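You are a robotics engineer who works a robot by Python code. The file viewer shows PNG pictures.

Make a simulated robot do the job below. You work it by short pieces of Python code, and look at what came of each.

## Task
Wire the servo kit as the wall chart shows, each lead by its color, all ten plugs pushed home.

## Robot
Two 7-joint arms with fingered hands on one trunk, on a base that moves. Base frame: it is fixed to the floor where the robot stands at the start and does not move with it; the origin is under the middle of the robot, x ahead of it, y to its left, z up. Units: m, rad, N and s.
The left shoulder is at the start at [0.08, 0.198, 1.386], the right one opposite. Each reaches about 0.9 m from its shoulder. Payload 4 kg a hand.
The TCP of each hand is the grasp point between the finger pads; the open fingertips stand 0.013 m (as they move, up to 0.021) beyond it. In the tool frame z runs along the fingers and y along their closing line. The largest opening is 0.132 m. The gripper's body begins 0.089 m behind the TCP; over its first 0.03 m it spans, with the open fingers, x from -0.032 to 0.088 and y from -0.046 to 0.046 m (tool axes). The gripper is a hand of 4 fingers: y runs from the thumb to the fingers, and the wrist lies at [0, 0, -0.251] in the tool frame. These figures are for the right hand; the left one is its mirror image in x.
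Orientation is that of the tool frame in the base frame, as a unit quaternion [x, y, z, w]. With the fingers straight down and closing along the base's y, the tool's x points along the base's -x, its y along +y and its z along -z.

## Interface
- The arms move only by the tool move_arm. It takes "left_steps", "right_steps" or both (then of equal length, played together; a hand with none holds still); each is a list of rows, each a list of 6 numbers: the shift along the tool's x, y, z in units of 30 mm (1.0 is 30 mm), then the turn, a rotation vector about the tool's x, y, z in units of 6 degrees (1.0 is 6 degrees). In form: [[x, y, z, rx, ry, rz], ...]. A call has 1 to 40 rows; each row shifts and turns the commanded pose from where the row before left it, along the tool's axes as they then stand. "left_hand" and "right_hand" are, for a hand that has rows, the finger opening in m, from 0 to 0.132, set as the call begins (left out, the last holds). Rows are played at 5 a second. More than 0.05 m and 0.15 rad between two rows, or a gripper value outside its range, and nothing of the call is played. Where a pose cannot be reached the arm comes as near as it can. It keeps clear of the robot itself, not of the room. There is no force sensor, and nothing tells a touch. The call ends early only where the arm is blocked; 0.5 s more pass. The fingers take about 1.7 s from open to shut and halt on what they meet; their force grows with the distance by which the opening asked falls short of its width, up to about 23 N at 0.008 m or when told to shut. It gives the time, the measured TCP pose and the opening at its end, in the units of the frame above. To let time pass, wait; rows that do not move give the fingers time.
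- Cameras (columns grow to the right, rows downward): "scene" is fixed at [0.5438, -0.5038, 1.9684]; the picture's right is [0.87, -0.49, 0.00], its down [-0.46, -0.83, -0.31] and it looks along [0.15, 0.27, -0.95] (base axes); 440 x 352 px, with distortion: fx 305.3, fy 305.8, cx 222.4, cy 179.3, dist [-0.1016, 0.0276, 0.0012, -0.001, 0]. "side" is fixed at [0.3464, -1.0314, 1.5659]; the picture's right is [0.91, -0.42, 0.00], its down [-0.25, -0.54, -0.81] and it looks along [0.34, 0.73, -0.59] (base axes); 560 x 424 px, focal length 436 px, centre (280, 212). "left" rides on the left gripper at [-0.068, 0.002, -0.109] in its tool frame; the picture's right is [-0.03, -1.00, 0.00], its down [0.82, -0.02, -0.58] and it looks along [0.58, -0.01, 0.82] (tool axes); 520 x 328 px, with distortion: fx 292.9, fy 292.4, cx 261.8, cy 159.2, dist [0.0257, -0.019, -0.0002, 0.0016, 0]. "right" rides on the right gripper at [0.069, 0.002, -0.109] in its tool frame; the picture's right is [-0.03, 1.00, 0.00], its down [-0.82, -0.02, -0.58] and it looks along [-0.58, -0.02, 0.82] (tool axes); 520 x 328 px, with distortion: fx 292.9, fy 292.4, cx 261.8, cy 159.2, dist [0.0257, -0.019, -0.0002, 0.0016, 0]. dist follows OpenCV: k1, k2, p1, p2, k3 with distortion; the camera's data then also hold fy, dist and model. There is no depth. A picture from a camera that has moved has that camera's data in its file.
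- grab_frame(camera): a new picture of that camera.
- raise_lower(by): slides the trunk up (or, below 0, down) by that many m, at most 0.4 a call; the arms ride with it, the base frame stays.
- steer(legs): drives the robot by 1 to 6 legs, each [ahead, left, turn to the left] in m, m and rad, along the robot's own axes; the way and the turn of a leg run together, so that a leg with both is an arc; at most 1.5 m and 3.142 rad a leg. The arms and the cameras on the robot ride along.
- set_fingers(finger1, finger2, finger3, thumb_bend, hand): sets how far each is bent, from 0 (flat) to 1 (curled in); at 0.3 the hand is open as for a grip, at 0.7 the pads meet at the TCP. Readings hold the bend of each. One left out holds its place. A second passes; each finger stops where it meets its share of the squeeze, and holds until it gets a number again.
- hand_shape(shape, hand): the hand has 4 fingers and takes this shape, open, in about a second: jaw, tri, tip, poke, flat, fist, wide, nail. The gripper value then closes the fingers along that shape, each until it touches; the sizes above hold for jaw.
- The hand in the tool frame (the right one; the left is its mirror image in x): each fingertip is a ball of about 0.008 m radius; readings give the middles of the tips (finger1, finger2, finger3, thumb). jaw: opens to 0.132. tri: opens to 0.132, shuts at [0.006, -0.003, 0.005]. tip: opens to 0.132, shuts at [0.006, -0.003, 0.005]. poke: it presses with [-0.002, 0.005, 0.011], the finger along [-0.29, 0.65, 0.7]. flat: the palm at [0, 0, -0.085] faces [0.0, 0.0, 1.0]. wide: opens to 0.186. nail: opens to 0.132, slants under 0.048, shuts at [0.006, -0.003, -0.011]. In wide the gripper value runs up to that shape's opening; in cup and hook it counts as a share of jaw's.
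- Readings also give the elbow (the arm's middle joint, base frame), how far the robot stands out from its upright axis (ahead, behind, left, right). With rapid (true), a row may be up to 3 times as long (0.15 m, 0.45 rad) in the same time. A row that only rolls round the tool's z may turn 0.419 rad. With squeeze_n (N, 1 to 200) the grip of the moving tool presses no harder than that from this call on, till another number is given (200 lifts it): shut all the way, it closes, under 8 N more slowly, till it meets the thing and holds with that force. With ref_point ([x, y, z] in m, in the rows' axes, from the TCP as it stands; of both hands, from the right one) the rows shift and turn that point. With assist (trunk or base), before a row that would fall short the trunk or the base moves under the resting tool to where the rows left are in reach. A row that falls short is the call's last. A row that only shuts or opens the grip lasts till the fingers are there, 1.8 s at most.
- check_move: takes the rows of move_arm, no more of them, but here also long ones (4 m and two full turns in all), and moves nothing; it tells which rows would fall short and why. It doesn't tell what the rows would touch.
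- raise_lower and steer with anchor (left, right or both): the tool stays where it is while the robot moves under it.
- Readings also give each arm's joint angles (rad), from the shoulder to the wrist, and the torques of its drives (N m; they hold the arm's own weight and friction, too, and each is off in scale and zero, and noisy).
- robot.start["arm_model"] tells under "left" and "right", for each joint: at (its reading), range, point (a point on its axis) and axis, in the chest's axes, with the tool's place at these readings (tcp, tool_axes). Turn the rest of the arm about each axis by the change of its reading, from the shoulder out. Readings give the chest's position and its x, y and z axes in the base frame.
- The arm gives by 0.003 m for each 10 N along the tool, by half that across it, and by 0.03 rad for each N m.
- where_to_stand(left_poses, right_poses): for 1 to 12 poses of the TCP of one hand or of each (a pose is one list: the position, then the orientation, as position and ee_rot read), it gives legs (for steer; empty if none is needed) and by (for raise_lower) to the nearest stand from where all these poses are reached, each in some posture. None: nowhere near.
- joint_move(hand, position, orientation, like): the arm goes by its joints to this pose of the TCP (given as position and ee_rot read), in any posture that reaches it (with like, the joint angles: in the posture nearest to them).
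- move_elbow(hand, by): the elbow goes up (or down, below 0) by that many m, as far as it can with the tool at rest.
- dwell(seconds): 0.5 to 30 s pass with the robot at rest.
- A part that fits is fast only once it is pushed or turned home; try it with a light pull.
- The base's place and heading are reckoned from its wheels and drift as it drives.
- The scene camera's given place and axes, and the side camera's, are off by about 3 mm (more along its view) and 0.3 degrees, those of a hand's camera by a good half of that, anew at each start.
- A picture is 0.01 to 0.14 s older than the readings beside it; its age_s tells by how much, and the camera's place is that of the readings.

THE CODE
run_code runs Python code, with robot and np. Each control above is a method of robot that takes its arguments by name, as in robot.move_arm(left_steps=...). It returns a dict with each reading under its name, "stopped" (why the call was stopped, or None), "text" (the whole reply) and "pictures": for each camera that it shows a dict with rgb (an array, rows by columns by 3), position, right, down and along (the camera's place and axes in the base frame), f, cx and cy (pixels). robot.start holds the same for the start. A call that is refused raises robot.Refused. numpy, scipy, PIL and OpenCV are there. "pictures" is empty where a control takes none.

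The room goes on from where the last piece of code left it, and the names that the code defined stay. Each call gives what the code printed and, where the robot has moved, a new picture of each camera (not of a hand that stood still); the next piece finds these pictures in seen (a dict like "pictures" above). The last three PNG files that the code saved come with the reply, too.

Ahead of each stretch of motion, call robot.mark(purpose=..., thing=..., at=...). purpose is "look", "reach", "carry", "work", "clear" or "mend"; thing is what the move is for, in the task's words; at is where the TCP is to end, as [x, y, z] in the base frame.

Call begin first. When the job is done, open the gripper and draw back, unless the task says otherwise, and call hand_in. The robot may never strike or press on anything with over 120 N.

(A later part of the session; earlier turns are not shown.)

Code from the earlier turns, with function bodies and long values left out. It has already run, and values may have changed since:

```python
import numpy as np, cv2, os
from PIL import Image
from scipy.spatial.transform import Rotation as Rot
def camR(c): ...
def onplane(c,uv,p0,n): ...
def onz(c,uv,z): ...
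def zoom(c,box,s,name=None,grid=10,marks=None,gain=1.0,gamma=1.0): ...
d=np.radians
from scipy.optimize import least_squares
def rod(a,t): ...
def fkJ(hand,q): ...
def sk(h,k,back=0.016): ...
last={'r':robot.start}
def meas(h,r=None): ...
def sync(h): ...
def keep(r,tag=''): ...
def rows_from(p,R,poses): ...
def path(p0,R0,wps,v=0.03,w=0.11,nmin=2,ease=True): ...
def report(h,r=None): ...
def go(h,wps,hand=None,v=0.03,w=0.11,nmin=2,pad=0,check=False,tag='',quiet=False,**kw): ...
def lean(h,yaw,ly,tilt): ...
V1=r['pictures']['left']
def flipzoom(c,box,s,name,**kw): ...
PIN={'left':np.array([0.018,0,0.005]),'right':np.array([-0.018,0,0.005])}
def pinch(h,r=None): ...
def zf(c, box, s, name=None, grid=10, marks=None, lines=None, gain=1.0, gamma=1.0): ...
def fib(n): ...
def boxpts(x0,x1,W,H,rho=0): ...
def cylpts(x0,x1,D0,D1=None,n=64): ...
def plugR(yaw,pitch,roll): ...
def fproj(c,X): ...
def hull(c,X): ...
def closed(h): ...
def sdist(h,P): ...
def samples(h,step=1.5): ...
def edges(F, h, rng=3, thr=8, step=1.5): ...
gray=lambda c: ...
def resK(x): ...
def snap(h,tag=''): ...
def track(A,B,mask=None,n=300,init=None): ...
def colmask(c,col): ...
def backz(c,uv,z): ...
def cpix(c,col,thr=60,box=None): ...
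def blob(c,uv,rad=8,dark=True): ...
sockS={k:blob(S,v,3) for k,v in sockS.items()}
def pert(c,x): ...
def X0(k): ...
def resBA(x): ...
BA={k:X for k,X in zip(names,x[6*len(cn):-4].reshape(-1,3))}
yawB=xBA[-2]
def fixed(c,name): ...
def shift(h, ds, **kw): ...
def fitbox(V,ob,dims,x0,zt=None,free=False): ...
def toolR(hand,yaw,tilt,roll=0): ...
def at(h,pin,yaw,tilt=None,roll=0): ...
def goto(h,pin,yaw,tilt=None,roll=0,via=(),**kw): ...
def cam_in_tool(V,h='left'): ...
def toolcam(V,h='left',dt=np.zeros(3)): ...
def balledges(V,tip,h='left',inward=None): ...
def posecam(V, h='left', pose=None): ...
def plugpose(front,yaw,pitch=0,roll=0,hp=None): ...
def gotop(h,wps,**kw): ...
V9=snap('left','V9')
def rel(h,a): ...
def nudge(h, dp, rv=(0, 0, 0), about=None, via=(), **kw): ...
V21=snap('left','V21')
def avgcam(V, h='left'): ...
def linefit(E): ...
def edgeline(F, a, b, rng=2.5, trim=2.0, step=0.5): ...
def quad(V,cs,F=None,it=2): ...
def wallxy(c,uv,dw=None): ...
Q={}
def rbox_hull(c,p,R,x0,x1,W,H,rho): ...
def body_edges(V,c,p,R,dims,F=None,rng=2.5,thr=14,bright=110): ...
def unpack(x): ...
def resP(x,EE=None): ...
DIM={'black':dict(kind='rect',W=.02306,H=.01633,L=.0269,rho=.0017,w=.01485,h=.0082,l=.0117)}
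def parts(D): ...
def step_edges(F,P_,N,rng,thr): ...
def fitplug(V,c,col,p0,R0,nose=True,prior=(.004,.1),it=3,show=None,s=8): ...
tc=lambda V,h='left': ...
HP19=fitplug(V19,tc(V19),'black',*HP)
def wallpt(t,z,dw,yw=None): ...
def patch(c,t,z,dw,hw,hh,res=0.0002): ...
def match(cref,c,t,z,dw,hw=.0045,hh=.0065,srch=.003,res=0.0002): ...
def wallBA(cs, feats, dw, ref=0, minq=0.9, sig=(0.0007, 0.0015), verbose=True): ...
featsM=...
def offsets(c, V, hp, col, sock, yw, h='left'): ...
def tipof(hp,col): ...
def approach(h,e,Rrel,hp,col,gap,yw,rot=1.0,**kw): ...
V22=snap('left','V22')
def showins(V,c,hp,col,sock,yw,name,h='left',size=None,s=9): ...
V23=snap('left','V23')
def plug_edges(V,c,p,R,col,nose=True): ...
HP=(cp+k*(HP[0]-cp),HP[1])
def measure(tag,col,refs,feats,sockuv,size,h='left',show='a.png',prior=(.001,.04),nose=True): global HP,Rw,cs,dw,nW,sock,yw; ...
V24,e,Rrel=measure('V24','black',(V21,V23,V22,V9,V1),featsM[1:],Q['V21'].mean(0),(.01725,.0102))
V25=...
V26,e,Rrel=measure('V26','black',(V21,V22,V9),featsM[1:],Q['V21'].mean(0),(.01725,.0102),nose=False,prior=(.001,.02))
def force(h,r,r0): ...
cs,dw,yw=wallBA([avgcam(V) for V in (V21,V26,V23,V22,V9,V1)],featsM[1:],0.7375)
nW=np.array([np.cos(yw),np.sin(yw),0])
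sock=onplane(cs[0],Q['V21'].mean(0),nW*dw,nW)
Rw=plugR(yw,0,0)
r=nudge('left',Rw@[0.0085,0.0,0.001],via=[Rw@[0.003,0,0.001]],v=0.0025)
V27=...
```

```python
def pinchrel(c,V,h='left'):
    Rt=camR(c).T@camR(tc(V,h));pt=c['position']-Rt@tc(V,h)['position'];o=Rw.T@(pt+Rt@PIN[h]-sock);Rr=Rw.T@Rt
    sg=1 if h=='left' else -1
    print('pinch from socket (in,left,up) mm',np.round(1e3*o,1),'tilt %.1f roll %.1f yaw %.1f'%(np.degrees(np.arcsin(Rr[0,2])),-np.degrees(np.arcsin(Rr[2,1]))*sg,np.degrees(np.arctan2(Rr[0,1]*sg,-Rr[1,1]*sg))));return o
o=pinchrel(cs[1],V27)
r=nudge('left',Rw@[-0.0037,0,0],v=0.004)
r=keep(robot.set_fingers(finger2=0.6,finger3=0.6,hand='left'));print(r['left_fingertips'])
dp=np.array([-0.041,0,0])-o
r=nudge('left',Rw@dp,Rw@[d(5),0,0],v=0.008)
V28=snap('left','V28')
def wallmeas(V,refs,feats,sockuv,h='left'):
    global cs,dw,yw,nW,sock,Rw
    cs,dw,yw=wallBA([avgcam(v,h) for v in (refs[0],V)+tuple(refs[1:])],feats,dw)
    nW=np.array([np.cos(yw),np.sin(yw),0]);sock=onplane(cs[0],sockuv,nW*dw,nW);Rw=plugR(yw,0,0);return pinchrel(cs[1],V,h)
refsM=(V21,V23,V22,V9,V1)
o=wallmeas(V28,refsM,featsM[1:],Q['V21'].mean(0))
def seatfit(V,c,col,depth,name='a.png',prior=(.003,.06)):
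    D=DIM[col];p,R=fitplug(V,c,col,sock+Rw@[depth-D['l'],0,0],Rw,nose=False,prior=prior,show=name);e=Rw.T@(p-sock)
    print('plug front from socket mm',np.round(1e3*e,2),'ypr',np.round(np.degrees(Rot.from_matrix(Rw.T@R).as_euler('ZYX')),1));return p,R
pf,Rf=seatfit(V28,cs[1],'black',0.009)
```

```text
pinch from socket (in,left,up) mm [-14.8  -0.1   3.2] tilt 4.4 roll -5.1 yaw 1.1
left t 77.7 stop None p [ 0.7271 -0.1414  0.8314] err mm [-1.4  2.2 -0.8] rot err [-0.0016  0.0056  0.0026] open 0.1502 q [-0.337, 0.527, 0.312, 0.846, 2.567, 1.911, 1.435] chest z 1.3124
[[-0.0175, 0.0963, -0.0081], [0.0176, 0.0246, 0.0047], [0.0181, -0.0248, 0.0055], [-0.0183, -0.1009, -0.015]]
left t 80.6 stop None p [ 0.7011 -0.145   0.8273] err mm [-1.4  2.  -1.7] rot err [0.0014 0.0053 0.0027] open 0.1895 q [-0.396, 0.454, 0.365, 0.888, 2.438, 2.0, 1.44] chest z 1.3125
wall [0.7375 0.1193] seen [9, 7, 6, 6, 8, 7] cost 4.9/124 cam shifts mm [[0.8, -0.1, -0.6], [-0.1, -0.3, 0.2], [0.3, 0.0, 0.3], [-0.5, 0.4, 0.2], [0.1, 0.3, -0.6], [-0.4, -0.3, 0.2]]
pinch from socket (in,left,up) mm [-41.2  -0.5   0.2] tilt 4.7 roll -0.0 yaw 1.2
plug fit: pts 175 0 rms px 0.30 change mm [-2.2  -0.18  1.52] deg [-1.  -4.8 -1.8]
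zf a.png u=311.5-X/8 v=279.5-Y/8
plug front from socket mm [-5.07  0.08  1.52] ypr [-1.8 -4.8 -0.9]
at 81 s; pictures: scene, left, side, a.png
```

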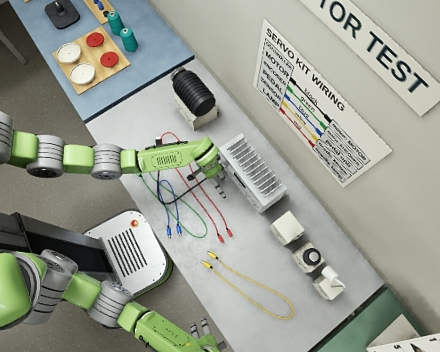

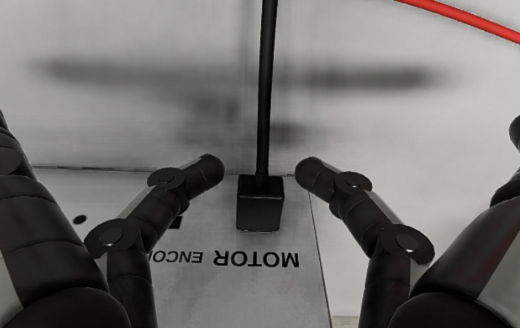

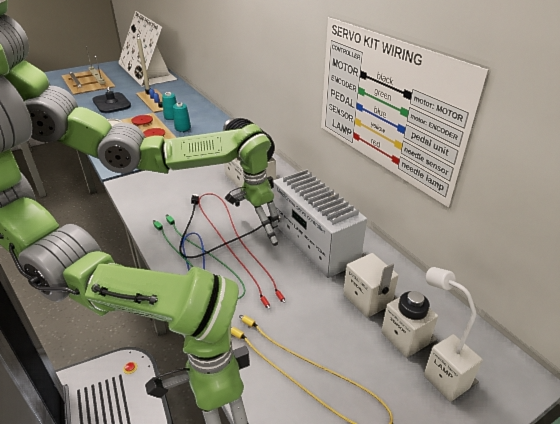

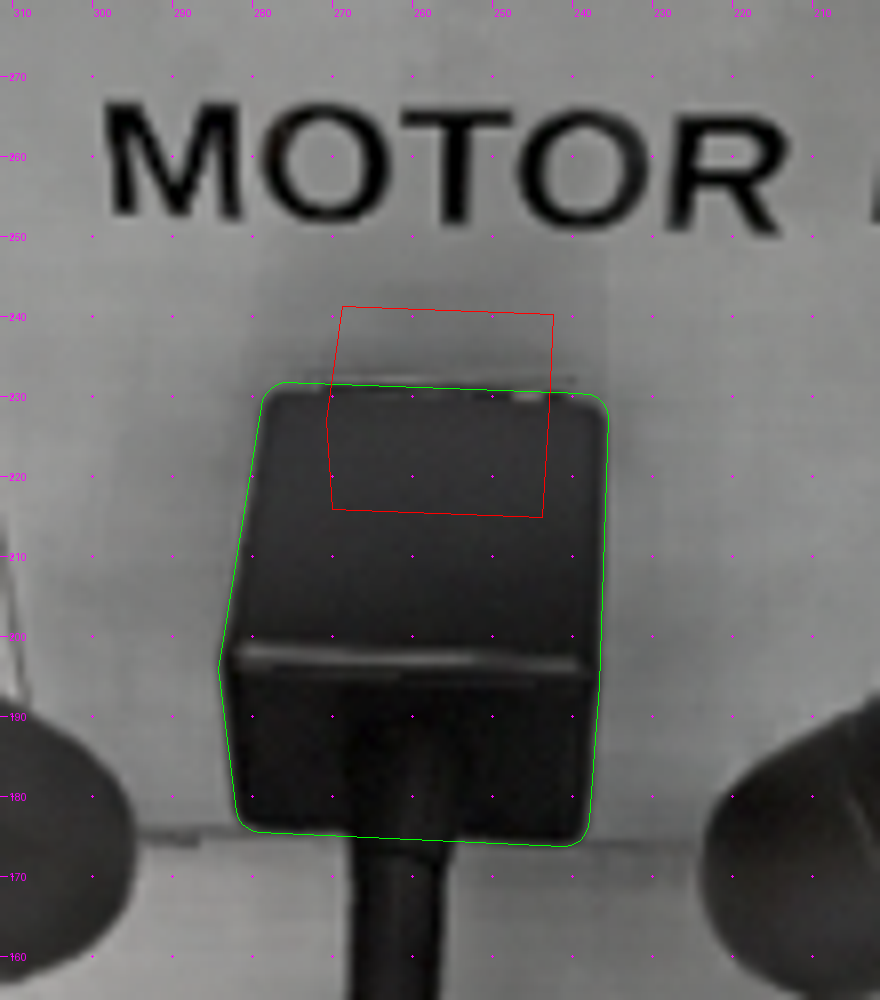

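```python
r0=last['r']
r=keep(robot.set_fingers(finger2=0.681,finger3=0.681,hand='left'));print(r['left_fingertips'])
r=nudge('left',Rw@[0.0115,0.0005,-0.0005],v=0.003);print(r['left_fingertips'],force('left',r,r0))
V29=snap('left','V29');o=wallmeas(V29,refsM,featsM[1:],Q['V21'].mean(0))
zf(V29,(205,140,315,265),8,'a.png',gamma=.6)
```

```text
[[-0.0179, 0.1044, -0.0129], [0.0178, 0.0096, 0.005], [0.0187, -0.0109, 0.0053], [-0.0183, -0.1009, -0.015]]
left t 83.3 stop None p [ 0.707  -0.1451  0.8265] err mm [-6.8  0.  -2. ] rot err [ 0.0013  0.0092 -0.0013] open 0.1895 q [-0.387, 0.503, 0.333, 0.846, 2.457, 1.974, 1.443] chest z 1.3124
[[-0.0179, 0.1044, -0.0129], [0.0178, 0.0096, 0.005], [0.018, -0.0122, 0.0053], [-0.0183, -0.1009, -0.015]] [13.   1.  -0.4]
wall [0.7374 0.1194] seen [9, 7, 6, 6, 8, 7] cost 5.6/124 cam shifts mm [[0.8, -0.0, -0.5], [-0.1, -0.5, -0.0], [0.2, 0.0, 0.4], [-0.5, 0.4, 0.3], [0.1, 0.4, -0.5], [-0.4, -0.3, 0.2]]
pinch from socket (in,left,up) mm [-35.1  -1.1  -0.1] tilt 4.4 roll -0.0 yaw 0.9
zf a.png u=314.5-X/8 v=264.5-Y/8
at 83 s; pictures: scene, left, side, a.png
```

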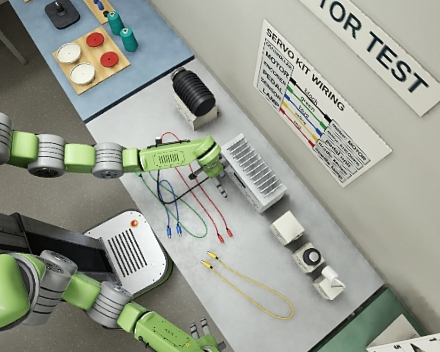

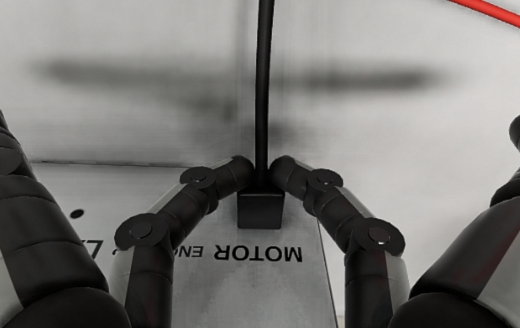

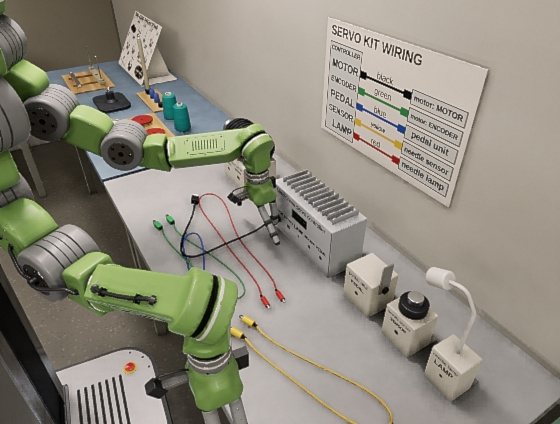

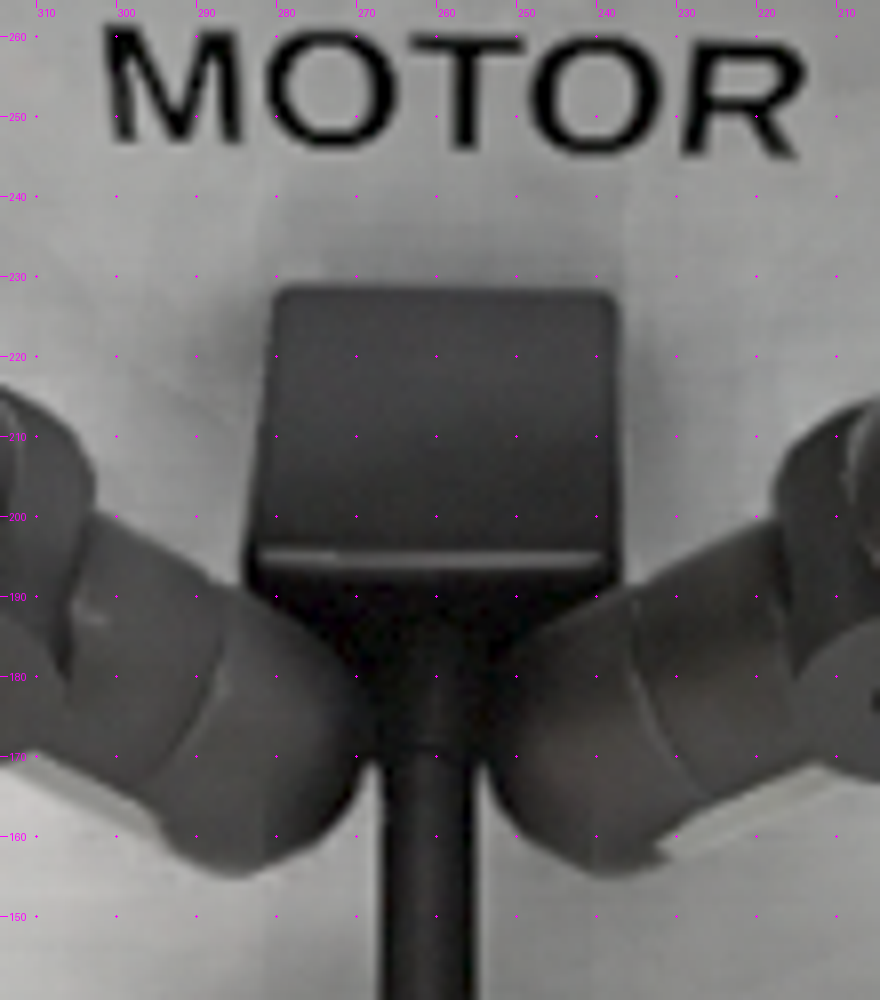

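```python
def seatgap(V,c,col,name=None):
    # gap between body and wall, the plug's axis held on the socket's middle
    D=DIM[col];B,_=parts(D);x=np.array([-0.001,0,0,0,0,0.])
    mk=lambda x:(lambda R:(sock+Rw@[0,x[1],x[2]]+R@[x[0],0,0],R))(Rw@Rot.from_rotvec(x[3:]).as_matrix())
    for _ in range(4):
        E,_n=plug_edges(V,c,*mk(x),col,False)
        s=least_squares(lambda x:np.r_[sdist(hull(c,mk(x)[0]+B@mk(x)[1].T),E)/.4,x[1]/.0005,x[2]/.0001,x[3:]/.05],x,x_scale=1e-3,loss='soft_l1');x=s.x
    print('gap mm %.2f'%(-1e3*x[0]),'side %.2f'%(1e3*x[1]),'roll,pitch,yaw',np.round(np.degrees(x[3:]),1),'pts',len(E))
    if name:
        p,R=mk(x);u=fproj(c,p+R@[-.008,0,0])[0].astype(int);zf(V,(u[0]-50,u[1]-50,u[0]+50,u[1]+50),8,name,gamma=.7,lines=[closed(hull(c,p+B@R.T))])
    return -x[0]
c29=cs[1];seatgap(V29,c29,'black')
r=nudge('left',Rw@[0.0025,0.0003,0],v=0.003);print(r['left_fingertips'],force('left',r,r0))
V30=snap('left','V30');o=wallmeas(V30,refsM,featsM[1:],Q['V21'].mean(0));seatgap(V30,cs[1],'black','a.png')
```

```text
gap mm 0.28 side 0.22 roll,pitch,yaw [-0.8 -0.6 -0. ] pts 115
left t 84.0 stop None p [ 0.7074 -0.1451  0.826 ] err mm [-8.9 -0.6 -2.5] rot err [ 0.0009  0.0152 -0.0013] open 0.1895 q [-0.386, 0.511, 0.326, 0.838, 2.463, 1.969, 1.445] chest z 1.3127
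[[-0.0179, 0.1044, -0.0129], [0.0178, 0.0096, 0.005], [0.018, -0.0122, 0.0053], [-0.0183, -0.1009, -0.015]] [18.1  1.3 -2. ]
wall [0.7377 0.1192] seen [9, 7, 6, 6, 8, 7] cost 5.5/124 cam shifts mm [[0.9, -0.1, -0.6], [-0.3, -0.3, 0.4], [0.4, -0.0, 0.3], [-0.4, 0.3, 0.2], [0.1, 0.3, -0.6], [-0.4, -0.2, 0.2]]
pinch from socket (in,left,up) mm [-34.9  -1.2  -0.5] tilt 4.2 roll -0.0 yaw 1.0
gap mm 0.23 side 0.15 roll,pitch,yaw [-1.1 -0.6  0. ] pts 105
zf a.png u=308.5-X/8 v=257.5-Y/8
at 84 s; pictures: scene, side, a.png
```

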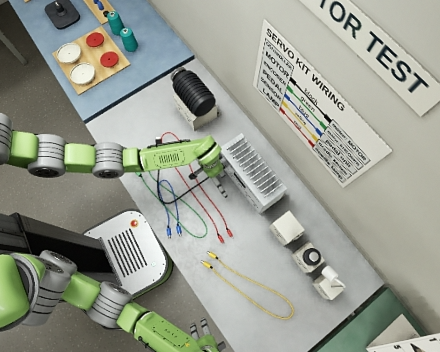

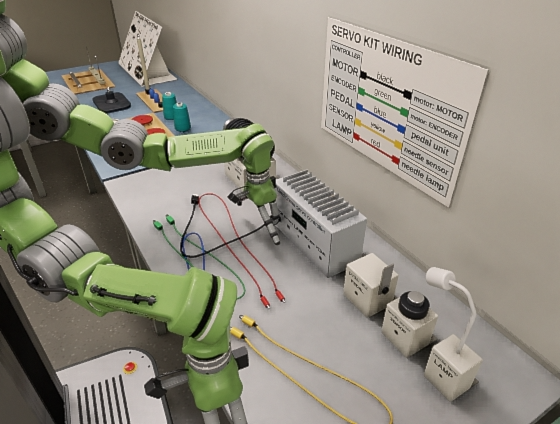

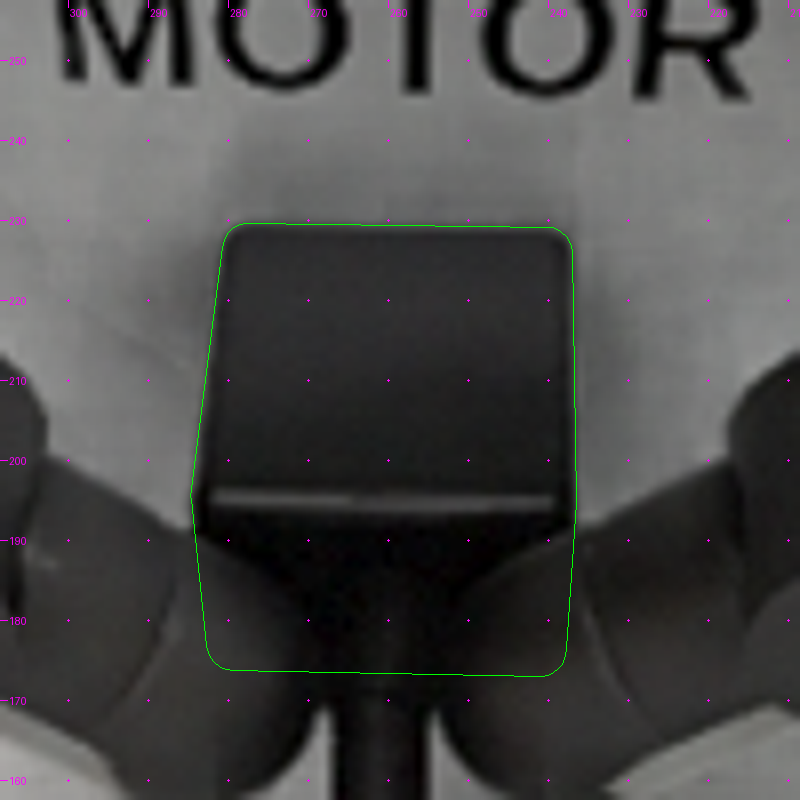

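```python
robot.mark(purpose='work',thing='light pull on the black plug in controller MOTOR',at=[float(v) for v in meas('left')[0]-0.003*nW])
r=nudge('left',Rw@[-0.0105,0.0,0.0003],v=0.004);print(r['left_fingertips'],force('left',r,r0))
V31=snap('left','V31');o=wallmeas(V31,refsM,featsM[1:],Q['V21'].mean(0));seatgap(V31,cs[1],'black','a.png')
S31=fixed(robot.grab_frame(camera='side')['pictures']['side'],'side');zoom(S31,(140,170,300,310),6,'b.png',gamma=.7)
```

```text
left t 85.5 stop None p [ 0.7056 -0.1443  0.8286] err mm [-0.3  1.5 -0.2] rot err [0.0015 0.0033 0.0026] open 0.1895 q [-0.391, 0.468, 0.356, 0.878, 2.442, 1.993, 1.436] chest z 1.3131
[[-0.0179, 0.1044, -0.0129], [0.0178, 0.0116, 0.0058], [0.0184, -0.0093, 0.0052], [-0.0183, -0.1009, -0.015]] [ 0.4 -0.3  0. ]
wall [0.7377 0.1196] seen [9, 6, 6, 6, 8, 7] cost 4.9/122 cam shifts mm [[0.9, -0.2, -0.4], [-0.5, -0.0, -0.2], [0.4, -0.1, 0.4], [-0.3, 0.3, 0.3], [0.1, 0.2, -0.5], [-0.4, -0.2, 0.3]]
pinch from socket (in,left,up) mm [-37.2   1.    1.2] tilt 4.8 roll -0.0 yaw 1.2
gap mm 0.20 side 0.24 roll,pitch,yaw [-1.   0.6  0.4] pts 114
zf a.png u=304.5-X/8 v=258.5-Y/8
at 85 s; pictures: scene, side, a.png, b.png
```

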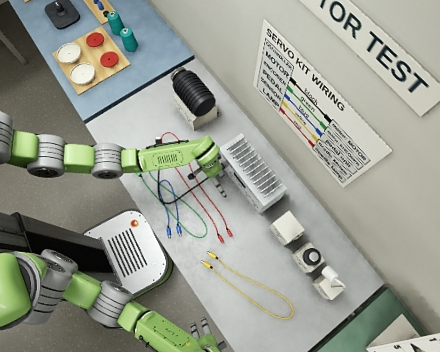

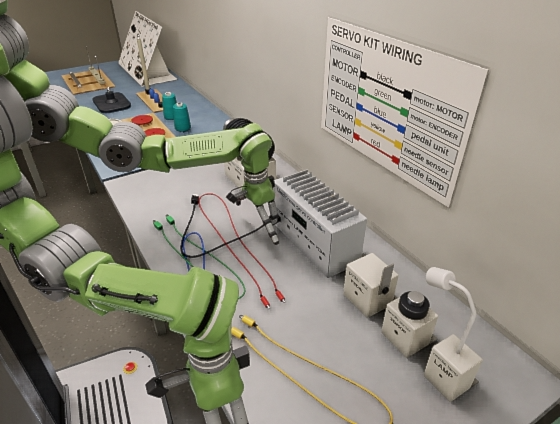

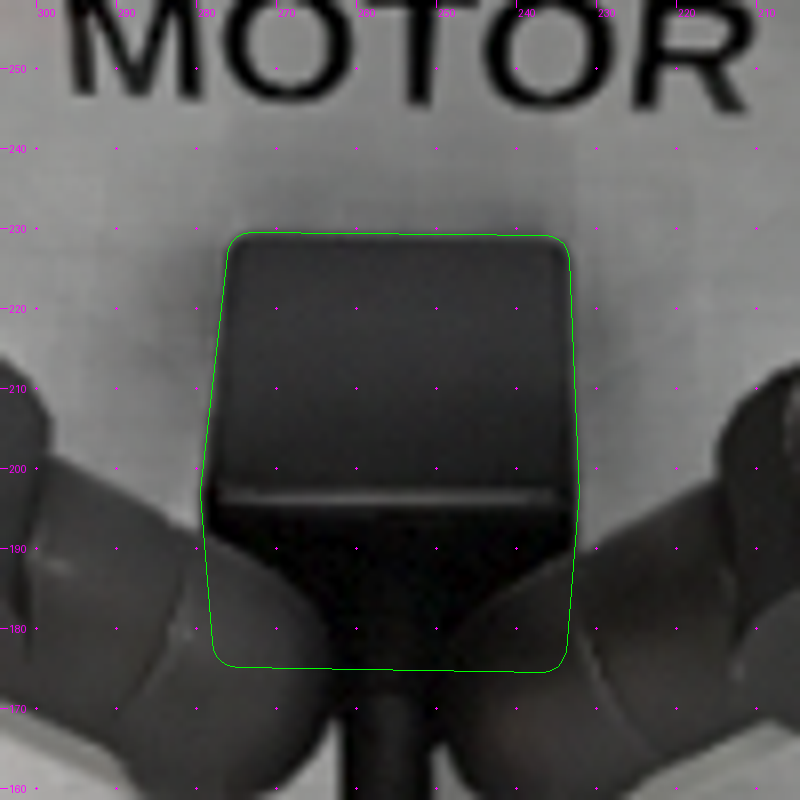

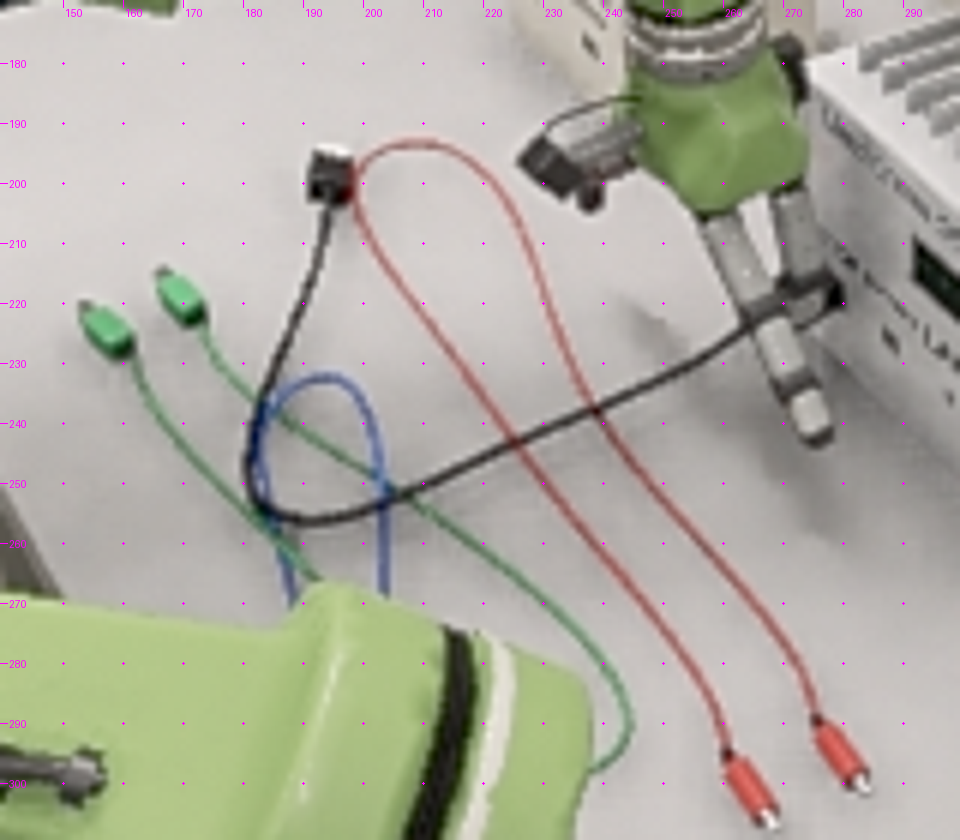

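```python
r=nudge('left',Rw@[-0.003,0.0,0.0],v=0.004);print(r['left_fingertips'],force('left',r,r0))
V32=snap('left','V32');o=wallmeas(V32,refsM,featsM[1:],Q['V21'].mean(0));g=seatgap(V32,cs[1],'black')
SOCK={'cMOT':sock.copy()};WALL=(dw,yw)
k2=onz(S31,(194.4,198.8),0.793);k2b=onz(S31,(193.8,207),0.79);k2c=onz(S31,(191.5,217),0.788);print(k2,k2b,k2c)
if g<0.0008:
    robot.mark(purpose='clear',thing='black plug in controller MOTOR',at=[float(v) for v in meas('left')[0]+[-0.02,0.01,0.05]])
    r=keep(robot.set_fingers(finger2=0.6,finger3=0.6,hand='left'))
    yk=np.arctan2(*(k2-k2b)[[1,0]]);print(np.degrees(yk))
    robot.mark(purpose='reach',thing='black lead, second plug',at=[float(v) for v in at('left',k2,yk,d(10),d(3))[0]])
    pn=pinch('left')
    via=[at('left',pn+[-0.008,0,0.035],yawB+d(2),d(6)),at('left',[0.64,-0.02,0.868],d(35),d(9),d(2))]
    r=goto('left',[k2[0]-0.002,k2[1]-0.004,0.826],yk,d(10),d(3),via=via,v=0.025,w=0.1)
    V33=snap('left','V33');zf(V33,(170,50,350,210),6,'a.png',gamma=.6)
```

```text
left t 86.4 stop None p [ 0.7024 -0.1432  0.8282] err mm [-0.5  2.9 -0.6] rot err [0.0015 0.0033 0.0026] open 0.1895 q [-0.394, 0.454, 0.363, 0.888, 2.438, 2.0, 1.436] chest z 1.3131
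[[-0.0179, 0.1044, -0.0129], [0.0178, 0.0116, 0.0058], [0.0176, -0.0119, 0.0059], [-0.0183, -0.1009, -0.015]] [ 0.3 -0.3 -0.5]
wall [0.7374 0.1194] seen [9, 7, 6, 6, 8, 7] cost 6.0/124 cam shifts mm [[0.9, 0.0, -0.5], [-0.3, -1.1, 0.0], [0.3, 0.1, 0.4], [-0.4, 0.4, 0.2], [0.1, 0.4, -0.5], [-0.4, -0.3, 0.2]]
pinch from socket (in,left,up) mm [-40.4   0.8   0.5] tilt 4.8 roll -0.0 yaw 1.1
gap mm 0.50 side 0.39 roll,pitch,yaw [-0.2 -0.2  0. ] pts 130
[0.5763 0.0967 0.793 ] [0.5633 0.0588 0.79  ] [0.5436 0.0148 0.788 ]
71.05142921542516
left t 91.0 stop None p [0.5667 0.0745 0.8274] err mm [-2.   2.2 -1.1] rot err [-0.0019  0.0051  0.0029] open 0.1895 q [-0.07, -0.178, 0.609, 1.47, 2.012, 2.442, 1.874] chest z 1.3119
pinch [0.5726 0.0921 0.8255]
zf a.png u=349.5-X/6 v=209.5-Y/6
at 91 s; pictures: scene, left, side, a.png
```

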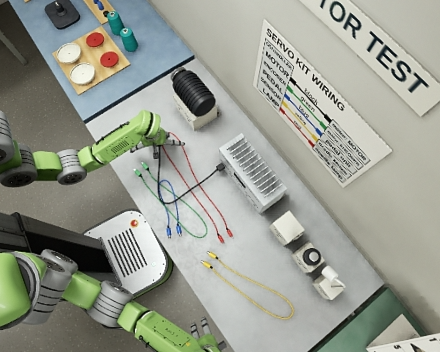

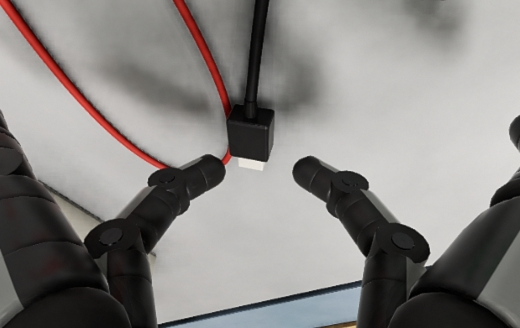

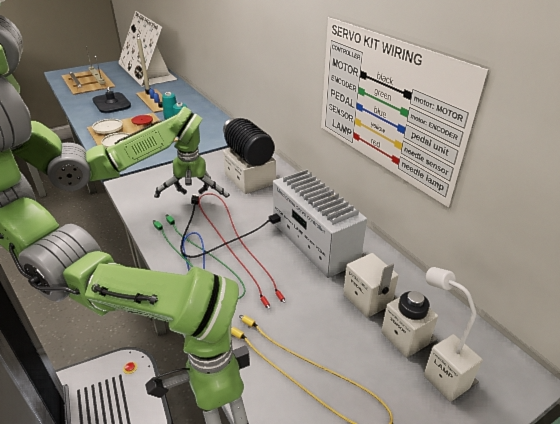

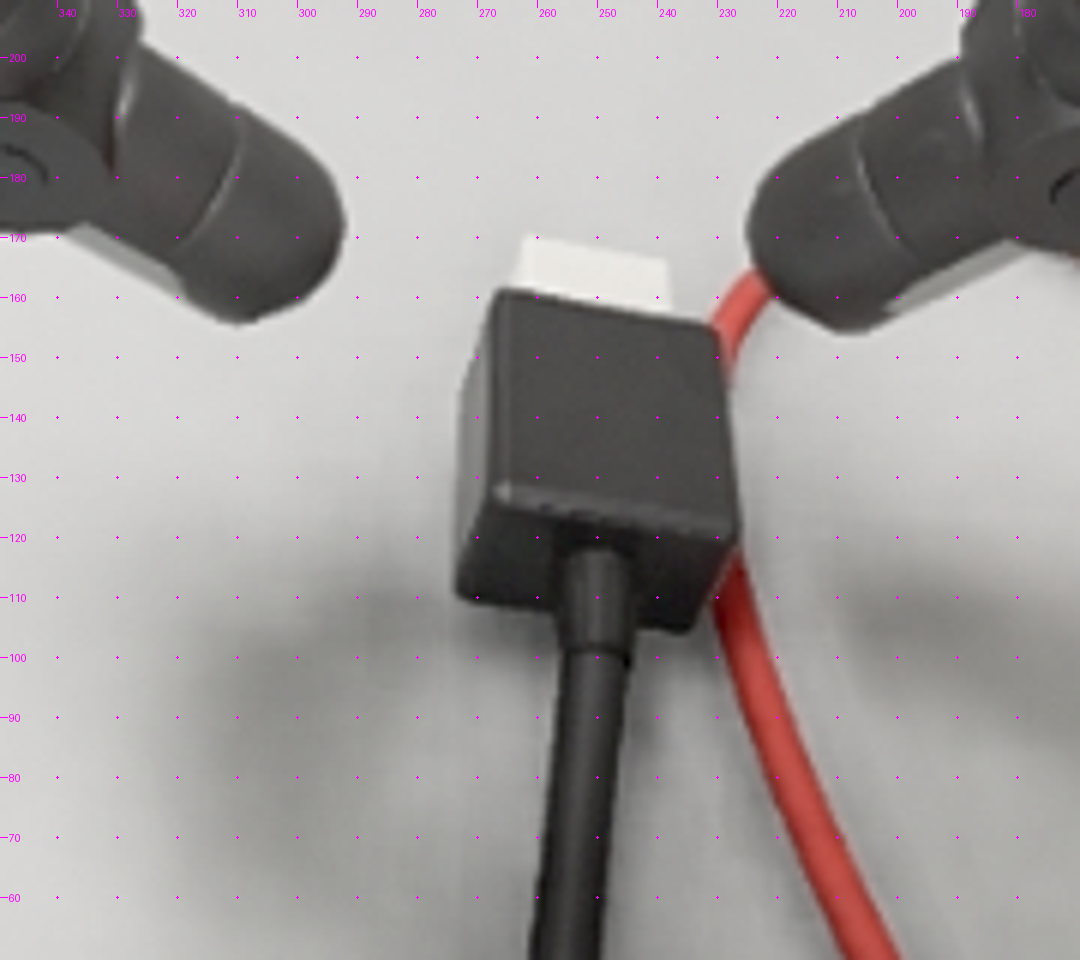

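```python
ZT=0.7815
A33=avgcam(V33)
dK=np.array([.0226,.016,.0256])
a=fitbox(A33,{(0,1,1):(266.5,162),(0,-1,1):(229.5,155.3),(1,1,1):(267,127.5),(1,1,-1):(273.8,109.7),(1,-1,-1):(234.3,103.8),(1,-1,1):(226,120)},dK,[.58,.11,.795,d(71),0,.3])
p,R=fitplug(V33,A33,'black',a[:3],plugR(*a[3:6]),show='a.png',s=7)
def plugrel(V,c,p,R,col,h='left'):
    # fingertips against the plug, through the camera mount
    Rt=camR(c).T@camR(tc(V,h));pt=c['position']-Rt@tc(V,h)['position'];ypr=Rot.from_matrix(R).as_euler('ZYX')
    f=np.array([np.cos(ypr[0]),np.sin(ypr[0]),0]);rt=np.array([f[1],-f[0],0]);B,_=parts(DIM[col])
    print('plug front',p,'ypr',np.round(np.degrees(ypr),1),'low z %.4f'%((p+B@R.T)[:,2].min()))
    o=pt+Rt@PIN[h]-p;o=np.array([o@f,o@rt,o[2]]);sg=1 if h=='left' else -1;y=Rt[:,1]*sg
    print('pinch fwd,right,up mm',np.round(1e3*o,1),'hand yaw-plug yaw %.1f hand roll %.1f tilt %.1f'%(np.degrees(np.arctan2(y@f,y@rt)),-np.degrees(np.arcsin(y[2])),np.degrees(np.arcsin(Rt[:,2]@f))))
    return o,f,rt,ypr,np.arctan2(y@f,y@rt),-np.arcsin(y[2])
o,f,rt,ypr,dy,hr=plugrel(V33,A33,p,R,'black')
```

```text
front [0.5802 0.1066 0.7924] ypr [72.1545 -0.2981 16.7877] low z 0.7814 [] [-0.1 -0.1 -0.3 -0.1  0.2 -0.3 -0.  -0.1  0.6  0.  -0.4  0.5]
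plug fit: pts 137 55 rms px 0.31 change mm [-0.05 -0.09  0.56] deg [ 0.6  1.7 -0.2]
zf a.png u=304.5-X/7 v=209.5-Y/7
plug front [0.5801 0.1065 0.793 ] ypr [72.4  1.3 17.4] low z 0.7821
pinch fwd,right,up mm [-16.7  -3.1  33. ] hand yaw-plug yaw -1.4 hand roll 3.1 tilt 9.9
at 91 s; pictures: a.png
```

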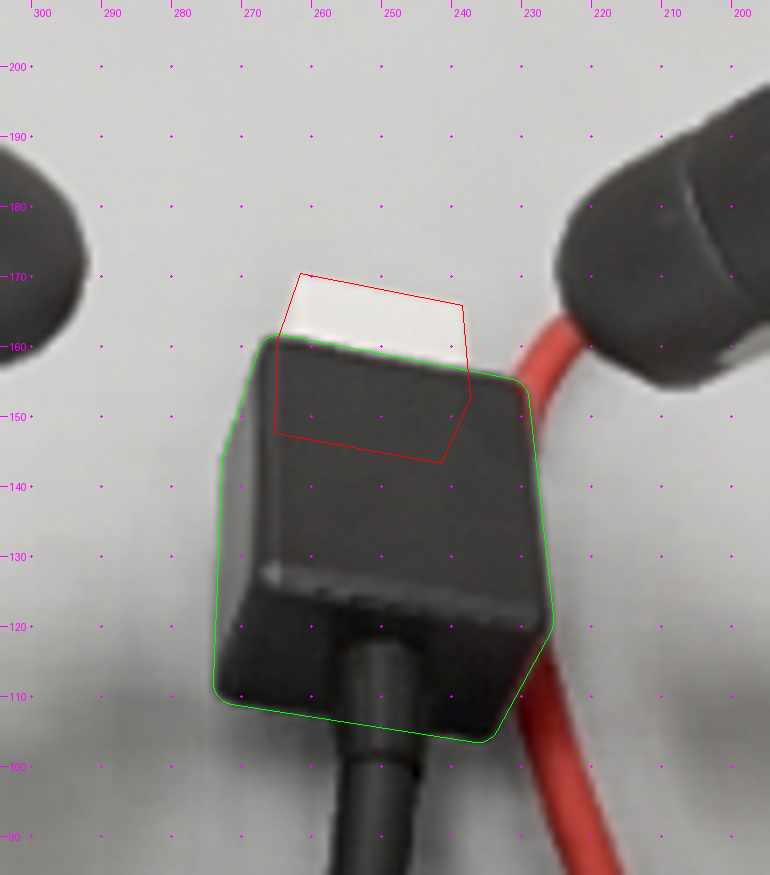

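```python
lat=(-0.0175-o[0])*f+(0.0005-o[1])*rt
r=nudge('left',lat+[0,0,0.002-o[2]],f*(d(7)-hr)+np.array([0,0,-dy]),via=[lat+[0,0,-0.015]],v=0.008)
V34=snap('left','V34');A34=avgcam(V34);print(V34['r']['left_fingertips'])
p,R=fitplug(V34,A34,'black',p,R,show='a.png',s=7,it=5);o,f,rt,ypr,dy,hr=plugrel(V34,A34,p,R,'black')
```

```text
left t 92.5 stop None p [0.5692 0.0724 0.796 ] err mm [-3.2  2.1 -1.5] rot err [-0.0015  0.0012  0.0041] open 0.1895 q [-0.087, -0.084, 0.52, 1.367, 2.037, 2.389, 1.955] chest z 1.3119
[[-0.0179, 0.1044, -0.0129], [0.0182, 0.0242, 0.0049], [0.0179, -0.0239, 0.0055], [-0.0183, -0.1009, -0.015]]
plug fit: pts 78 0 rms px 0.66 change mm [-4.21 -4.27 -1.03] deg [-6.1 29.   3.1]
zf a.png u=315.5-X/7 v=249.5-Y/7
plug front [0.5759 0.1022 0.792 ] ypr [83.5 28.5 14.1] low z 0.7833
pinch fwd,right,up mm [-12.6   0.5   2.5] hand yaw-plug yaw -11.0 hand roll 6.8 tilt 11.0
at 93 s; pictures: scene, left, side, a.png
```

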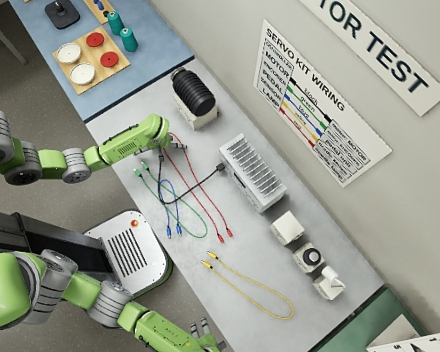

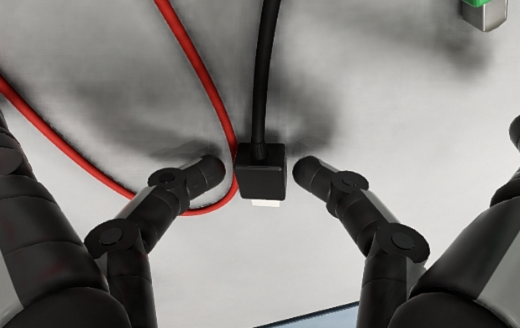

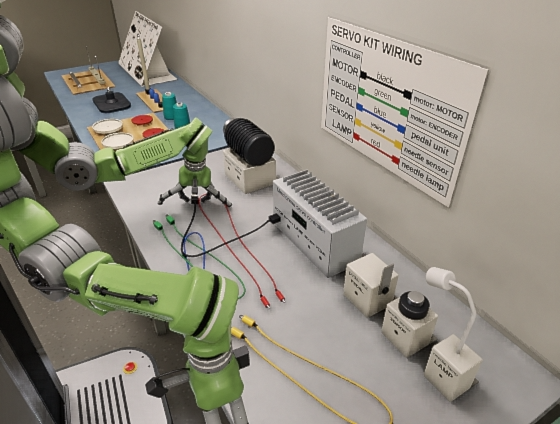

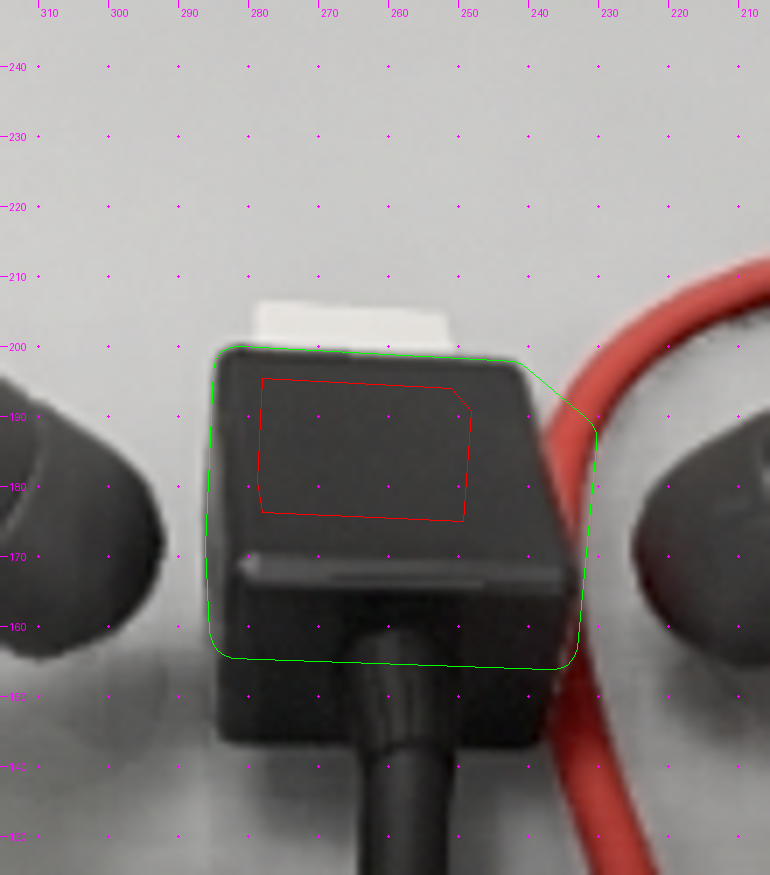

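```python
a=fitbox(A34,{(0,1,1):(284.7,200.5),(0,-1,1):(240.8,198.3),(1,1,1):(283.5,168.5),(1,1,-1):(284.7,143),(1,-1,-1):(237.5,142.3),(1,-1,1):(232.5,167)},dK,[.58,.11,.795,d(75),0,.15])
p,R=fitplug(V34,A34,'black',a[:3],plugR(*a[3:6]),show='a.png',s=7,prior=(.001,.02));o,f,rt,ypr,dy,hr=plugrel(V34,A34,p,R,'black')
```

```text
front [0.5764 0.1055 0.7915] ypr [79.0833  3.0771 12.3775] low z 0.7813 [] [-0.2 -0.1 -0.2  0.5 -0.5  0.1  0.  -0.5  0.6 -0.3  0.3  0.4]
plug fit: pts 144 51 rms px 0.45 change mm [ 0.3   2.4  -1.57] deg [1.9 0.2 1.7]
zf a.png u=316.5-X/7 v=247.5-Y/7
plug front [0.5767 0.1079 0.7899] ypr [80.7  2.9 14.3] low z 0.7795
pinch fwd,right,up mm [-18.3   1.2   4.6] hand yaw-plug yaw -8.2 hand roll 6.8 tilt 10.7
at 93 s; pictures: a.png
```

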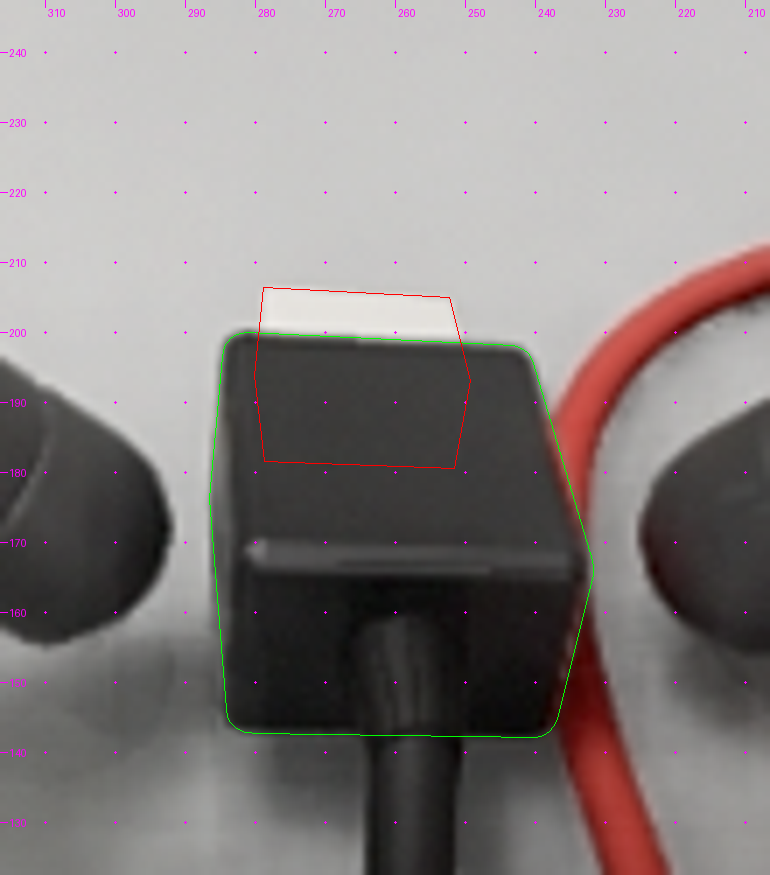

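```python
r=nudge('left',-0.001*rt+[0,0,-0.0008],np.array([0,0,d(6.5)]),v=0.006,w=0.06)
r=keep(robot.set_fingers(finger2=0.668,finger3=0.668,hand='left'));print(r['left_fingertips'])
V35=snap('left','V35')
robot.mark(purpose='carry',thing='black lead to motor MOTOR',at=[0.70,0.107,0.83])
r=nudge('left',[0.003,0,0.022],v=0.008);print(r['left_fingertips'])
V36=snap('left','V36')
Image.fromarray(np.hstack([np.array(zf(V,(200,120,320,230),6,None,gamma=0.5)) for V in (V35,V36)])).save('a.png')
```

```text
left t 93.4 stop None p [0.5726 0.0714 0.7956] err mm [-0.8  1.5 -1.1] rot err [0.0025 0.0031 0.0025] open 0.1895 q [-0.082, -0.056, 0.504, 1.346, 2.021, 2.421, 2.044] chest z 1.312
[[-0.0179, 0.1044, -0.0129], [0.017, 0.0191, 0.0067], [0.0189, -0.0161, 0.0054], [-0.0183, -0.1009, -0.015]]
left t 96.0 stop None p [0.5741 0.0707 0.8183] err mm [-2.3  0.8 -0.4] rot err [0.0025 0.0031 0.0025] open 0.1895 q [-0.082, -0.072, 0.579, 1.337, 1.944, 2.519, 1.958] chest z 1.3119
[[-0.0179, 0.1044, -0.0129], [0.018, 0.0199, 0.0072], [0.0177, -0.0154, 0.0061], [-0.0183, -0.1009, -0.015]]
zf None u=319.5-X/6 v=229.5-Y/6
zf None u=319.5-X/6 v=229.5-Y/6
at 96 s; pictures: scene, left, side, a.png
```

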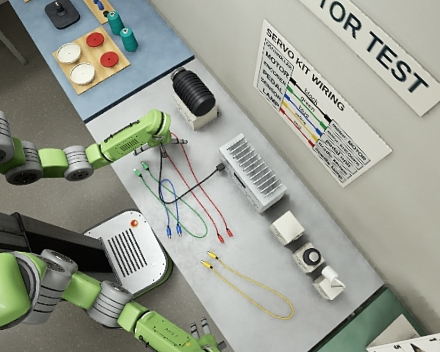

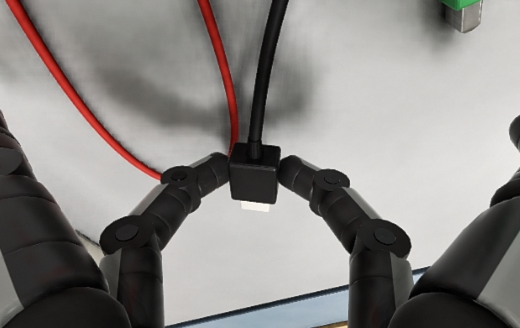

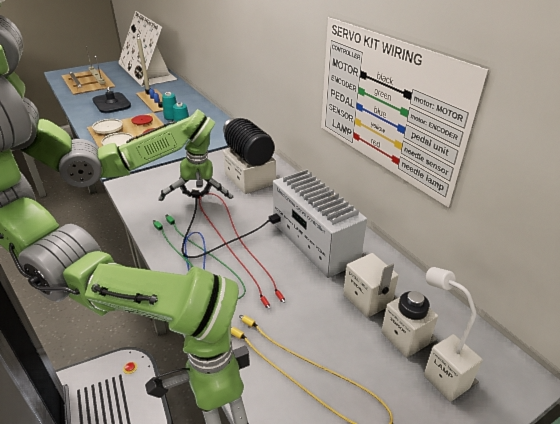

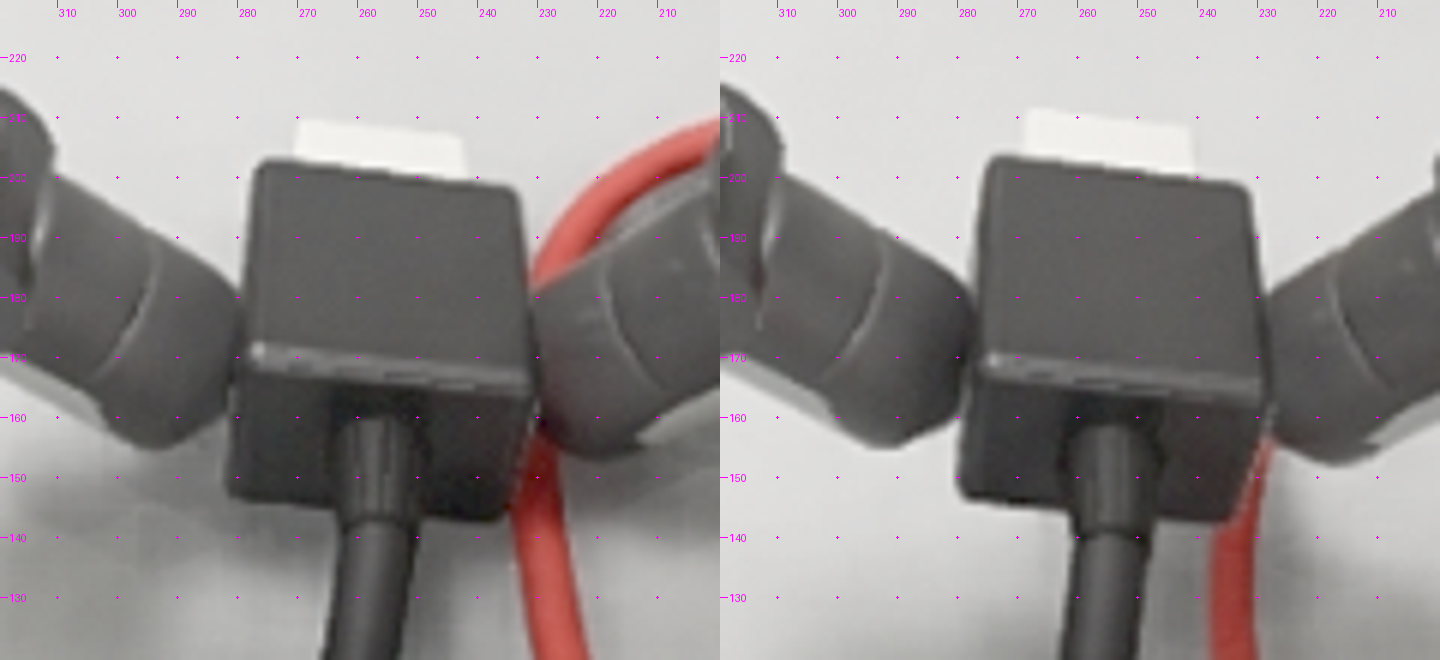

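```python
c=tc(V36);x0=np.r_[HP19[0],Rot.from_matrix(HP19[1]).as_euler('ZYX')]
a=fitbox(c,{(0,1,1):(275,204.2),(0,-1,1):(231.3,198.7),(1,1,1):(276,168.5),(1,1,-1):(280.5,146),(1,-1,-1):(233.7,141.8),(1,-1,1):(227.3,163.5)},dK,x0)
HP=fitplug(V36,c,'black',a[:3],plugR(*a[3:6]),prior=(.002,.04))
for t in last['r']['left_fingertips'][1:3]: print('tip in plug frame mm',np.round(1e3*HP[1].T@(np.array(t)-HP[0]),1))
dS=SOCK['cMOT']-BA['cMOT'];print(dS);guess={k:BA[k]+dS for k in sockS}
wps=[plugpose([0.625,0.108,0.83],d(42),0,d(6)),plugpose(guess['mR']-0.052*nW+[0,0,0.001],yw)]
gotop('left',wps,check=True)
r=gotop('left',wps,v=0.018,w=0.09);print(r['left_fingertips'])
V37=snap('left','V37');zf(V37,(130,120,380,328),5,'a.png',gamma=0.7)
HP=fitplug(V37,tc(V37),'black',*HP,prior=(.002,.05),show='b.png')
```

```text
front [0.035  0.0013 0.0109] ypr [  -1.713    -8.0199 -171.4791] low z -0.0021 [] [-0.2 -0.1  0.   0.4  0.2  0.2 -0.6 -0.3  0.8 -0.3 -0.2  0.2]
plug fit: pts 128 56 rms px 0.31 change mm [0.67 0.06 0.26] deg [0.6 1.4 0.3]
tip in plug frame mm [-18.7 -17.4   3.8]
tip in plug frame mm [-17.9  17.6  -0.6]
[ 0.0007 -0.0005 -0.0019]
15 rows every row is in reach
left fingertips at the last pose, as now bent (base frame): [[0.63, 0.002, 0.855], [0.662, 0.085, 0.828], [0.659, 0.12, 0.823], [0.614, 0.204, 0.823]]
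left t 100.1 stop None p [0.6412 0.1034 0.8279] err mm [-2.4  0.7 -1.9] rot err [-0.0032 -0.0024  0.0053] open 0.1895 q [0.206, -0.037, 0.56, 1.349, 2.594, 2.121, 0.77] chest z 1.3119
[[-0.0179, 0.1044, -0.0129], [0.017, 0.0211, 0.0071], [0.0177, -0.0154, 0.0061], [-0.0183, -0.1009, -0.015]]
zf a.png u=379.5-X/5 v=327.5-Y/5
plug fit: pts 142 71 rms px 0.28 change mm [ 0.41 -0.06 -3.39] deg [ -3.5 -11.7   3.5]
zf b.png u=308.5-X/8 v=252.5-Y/8
at 100 s; pictures: scene, left, side, a.png, b.png
```

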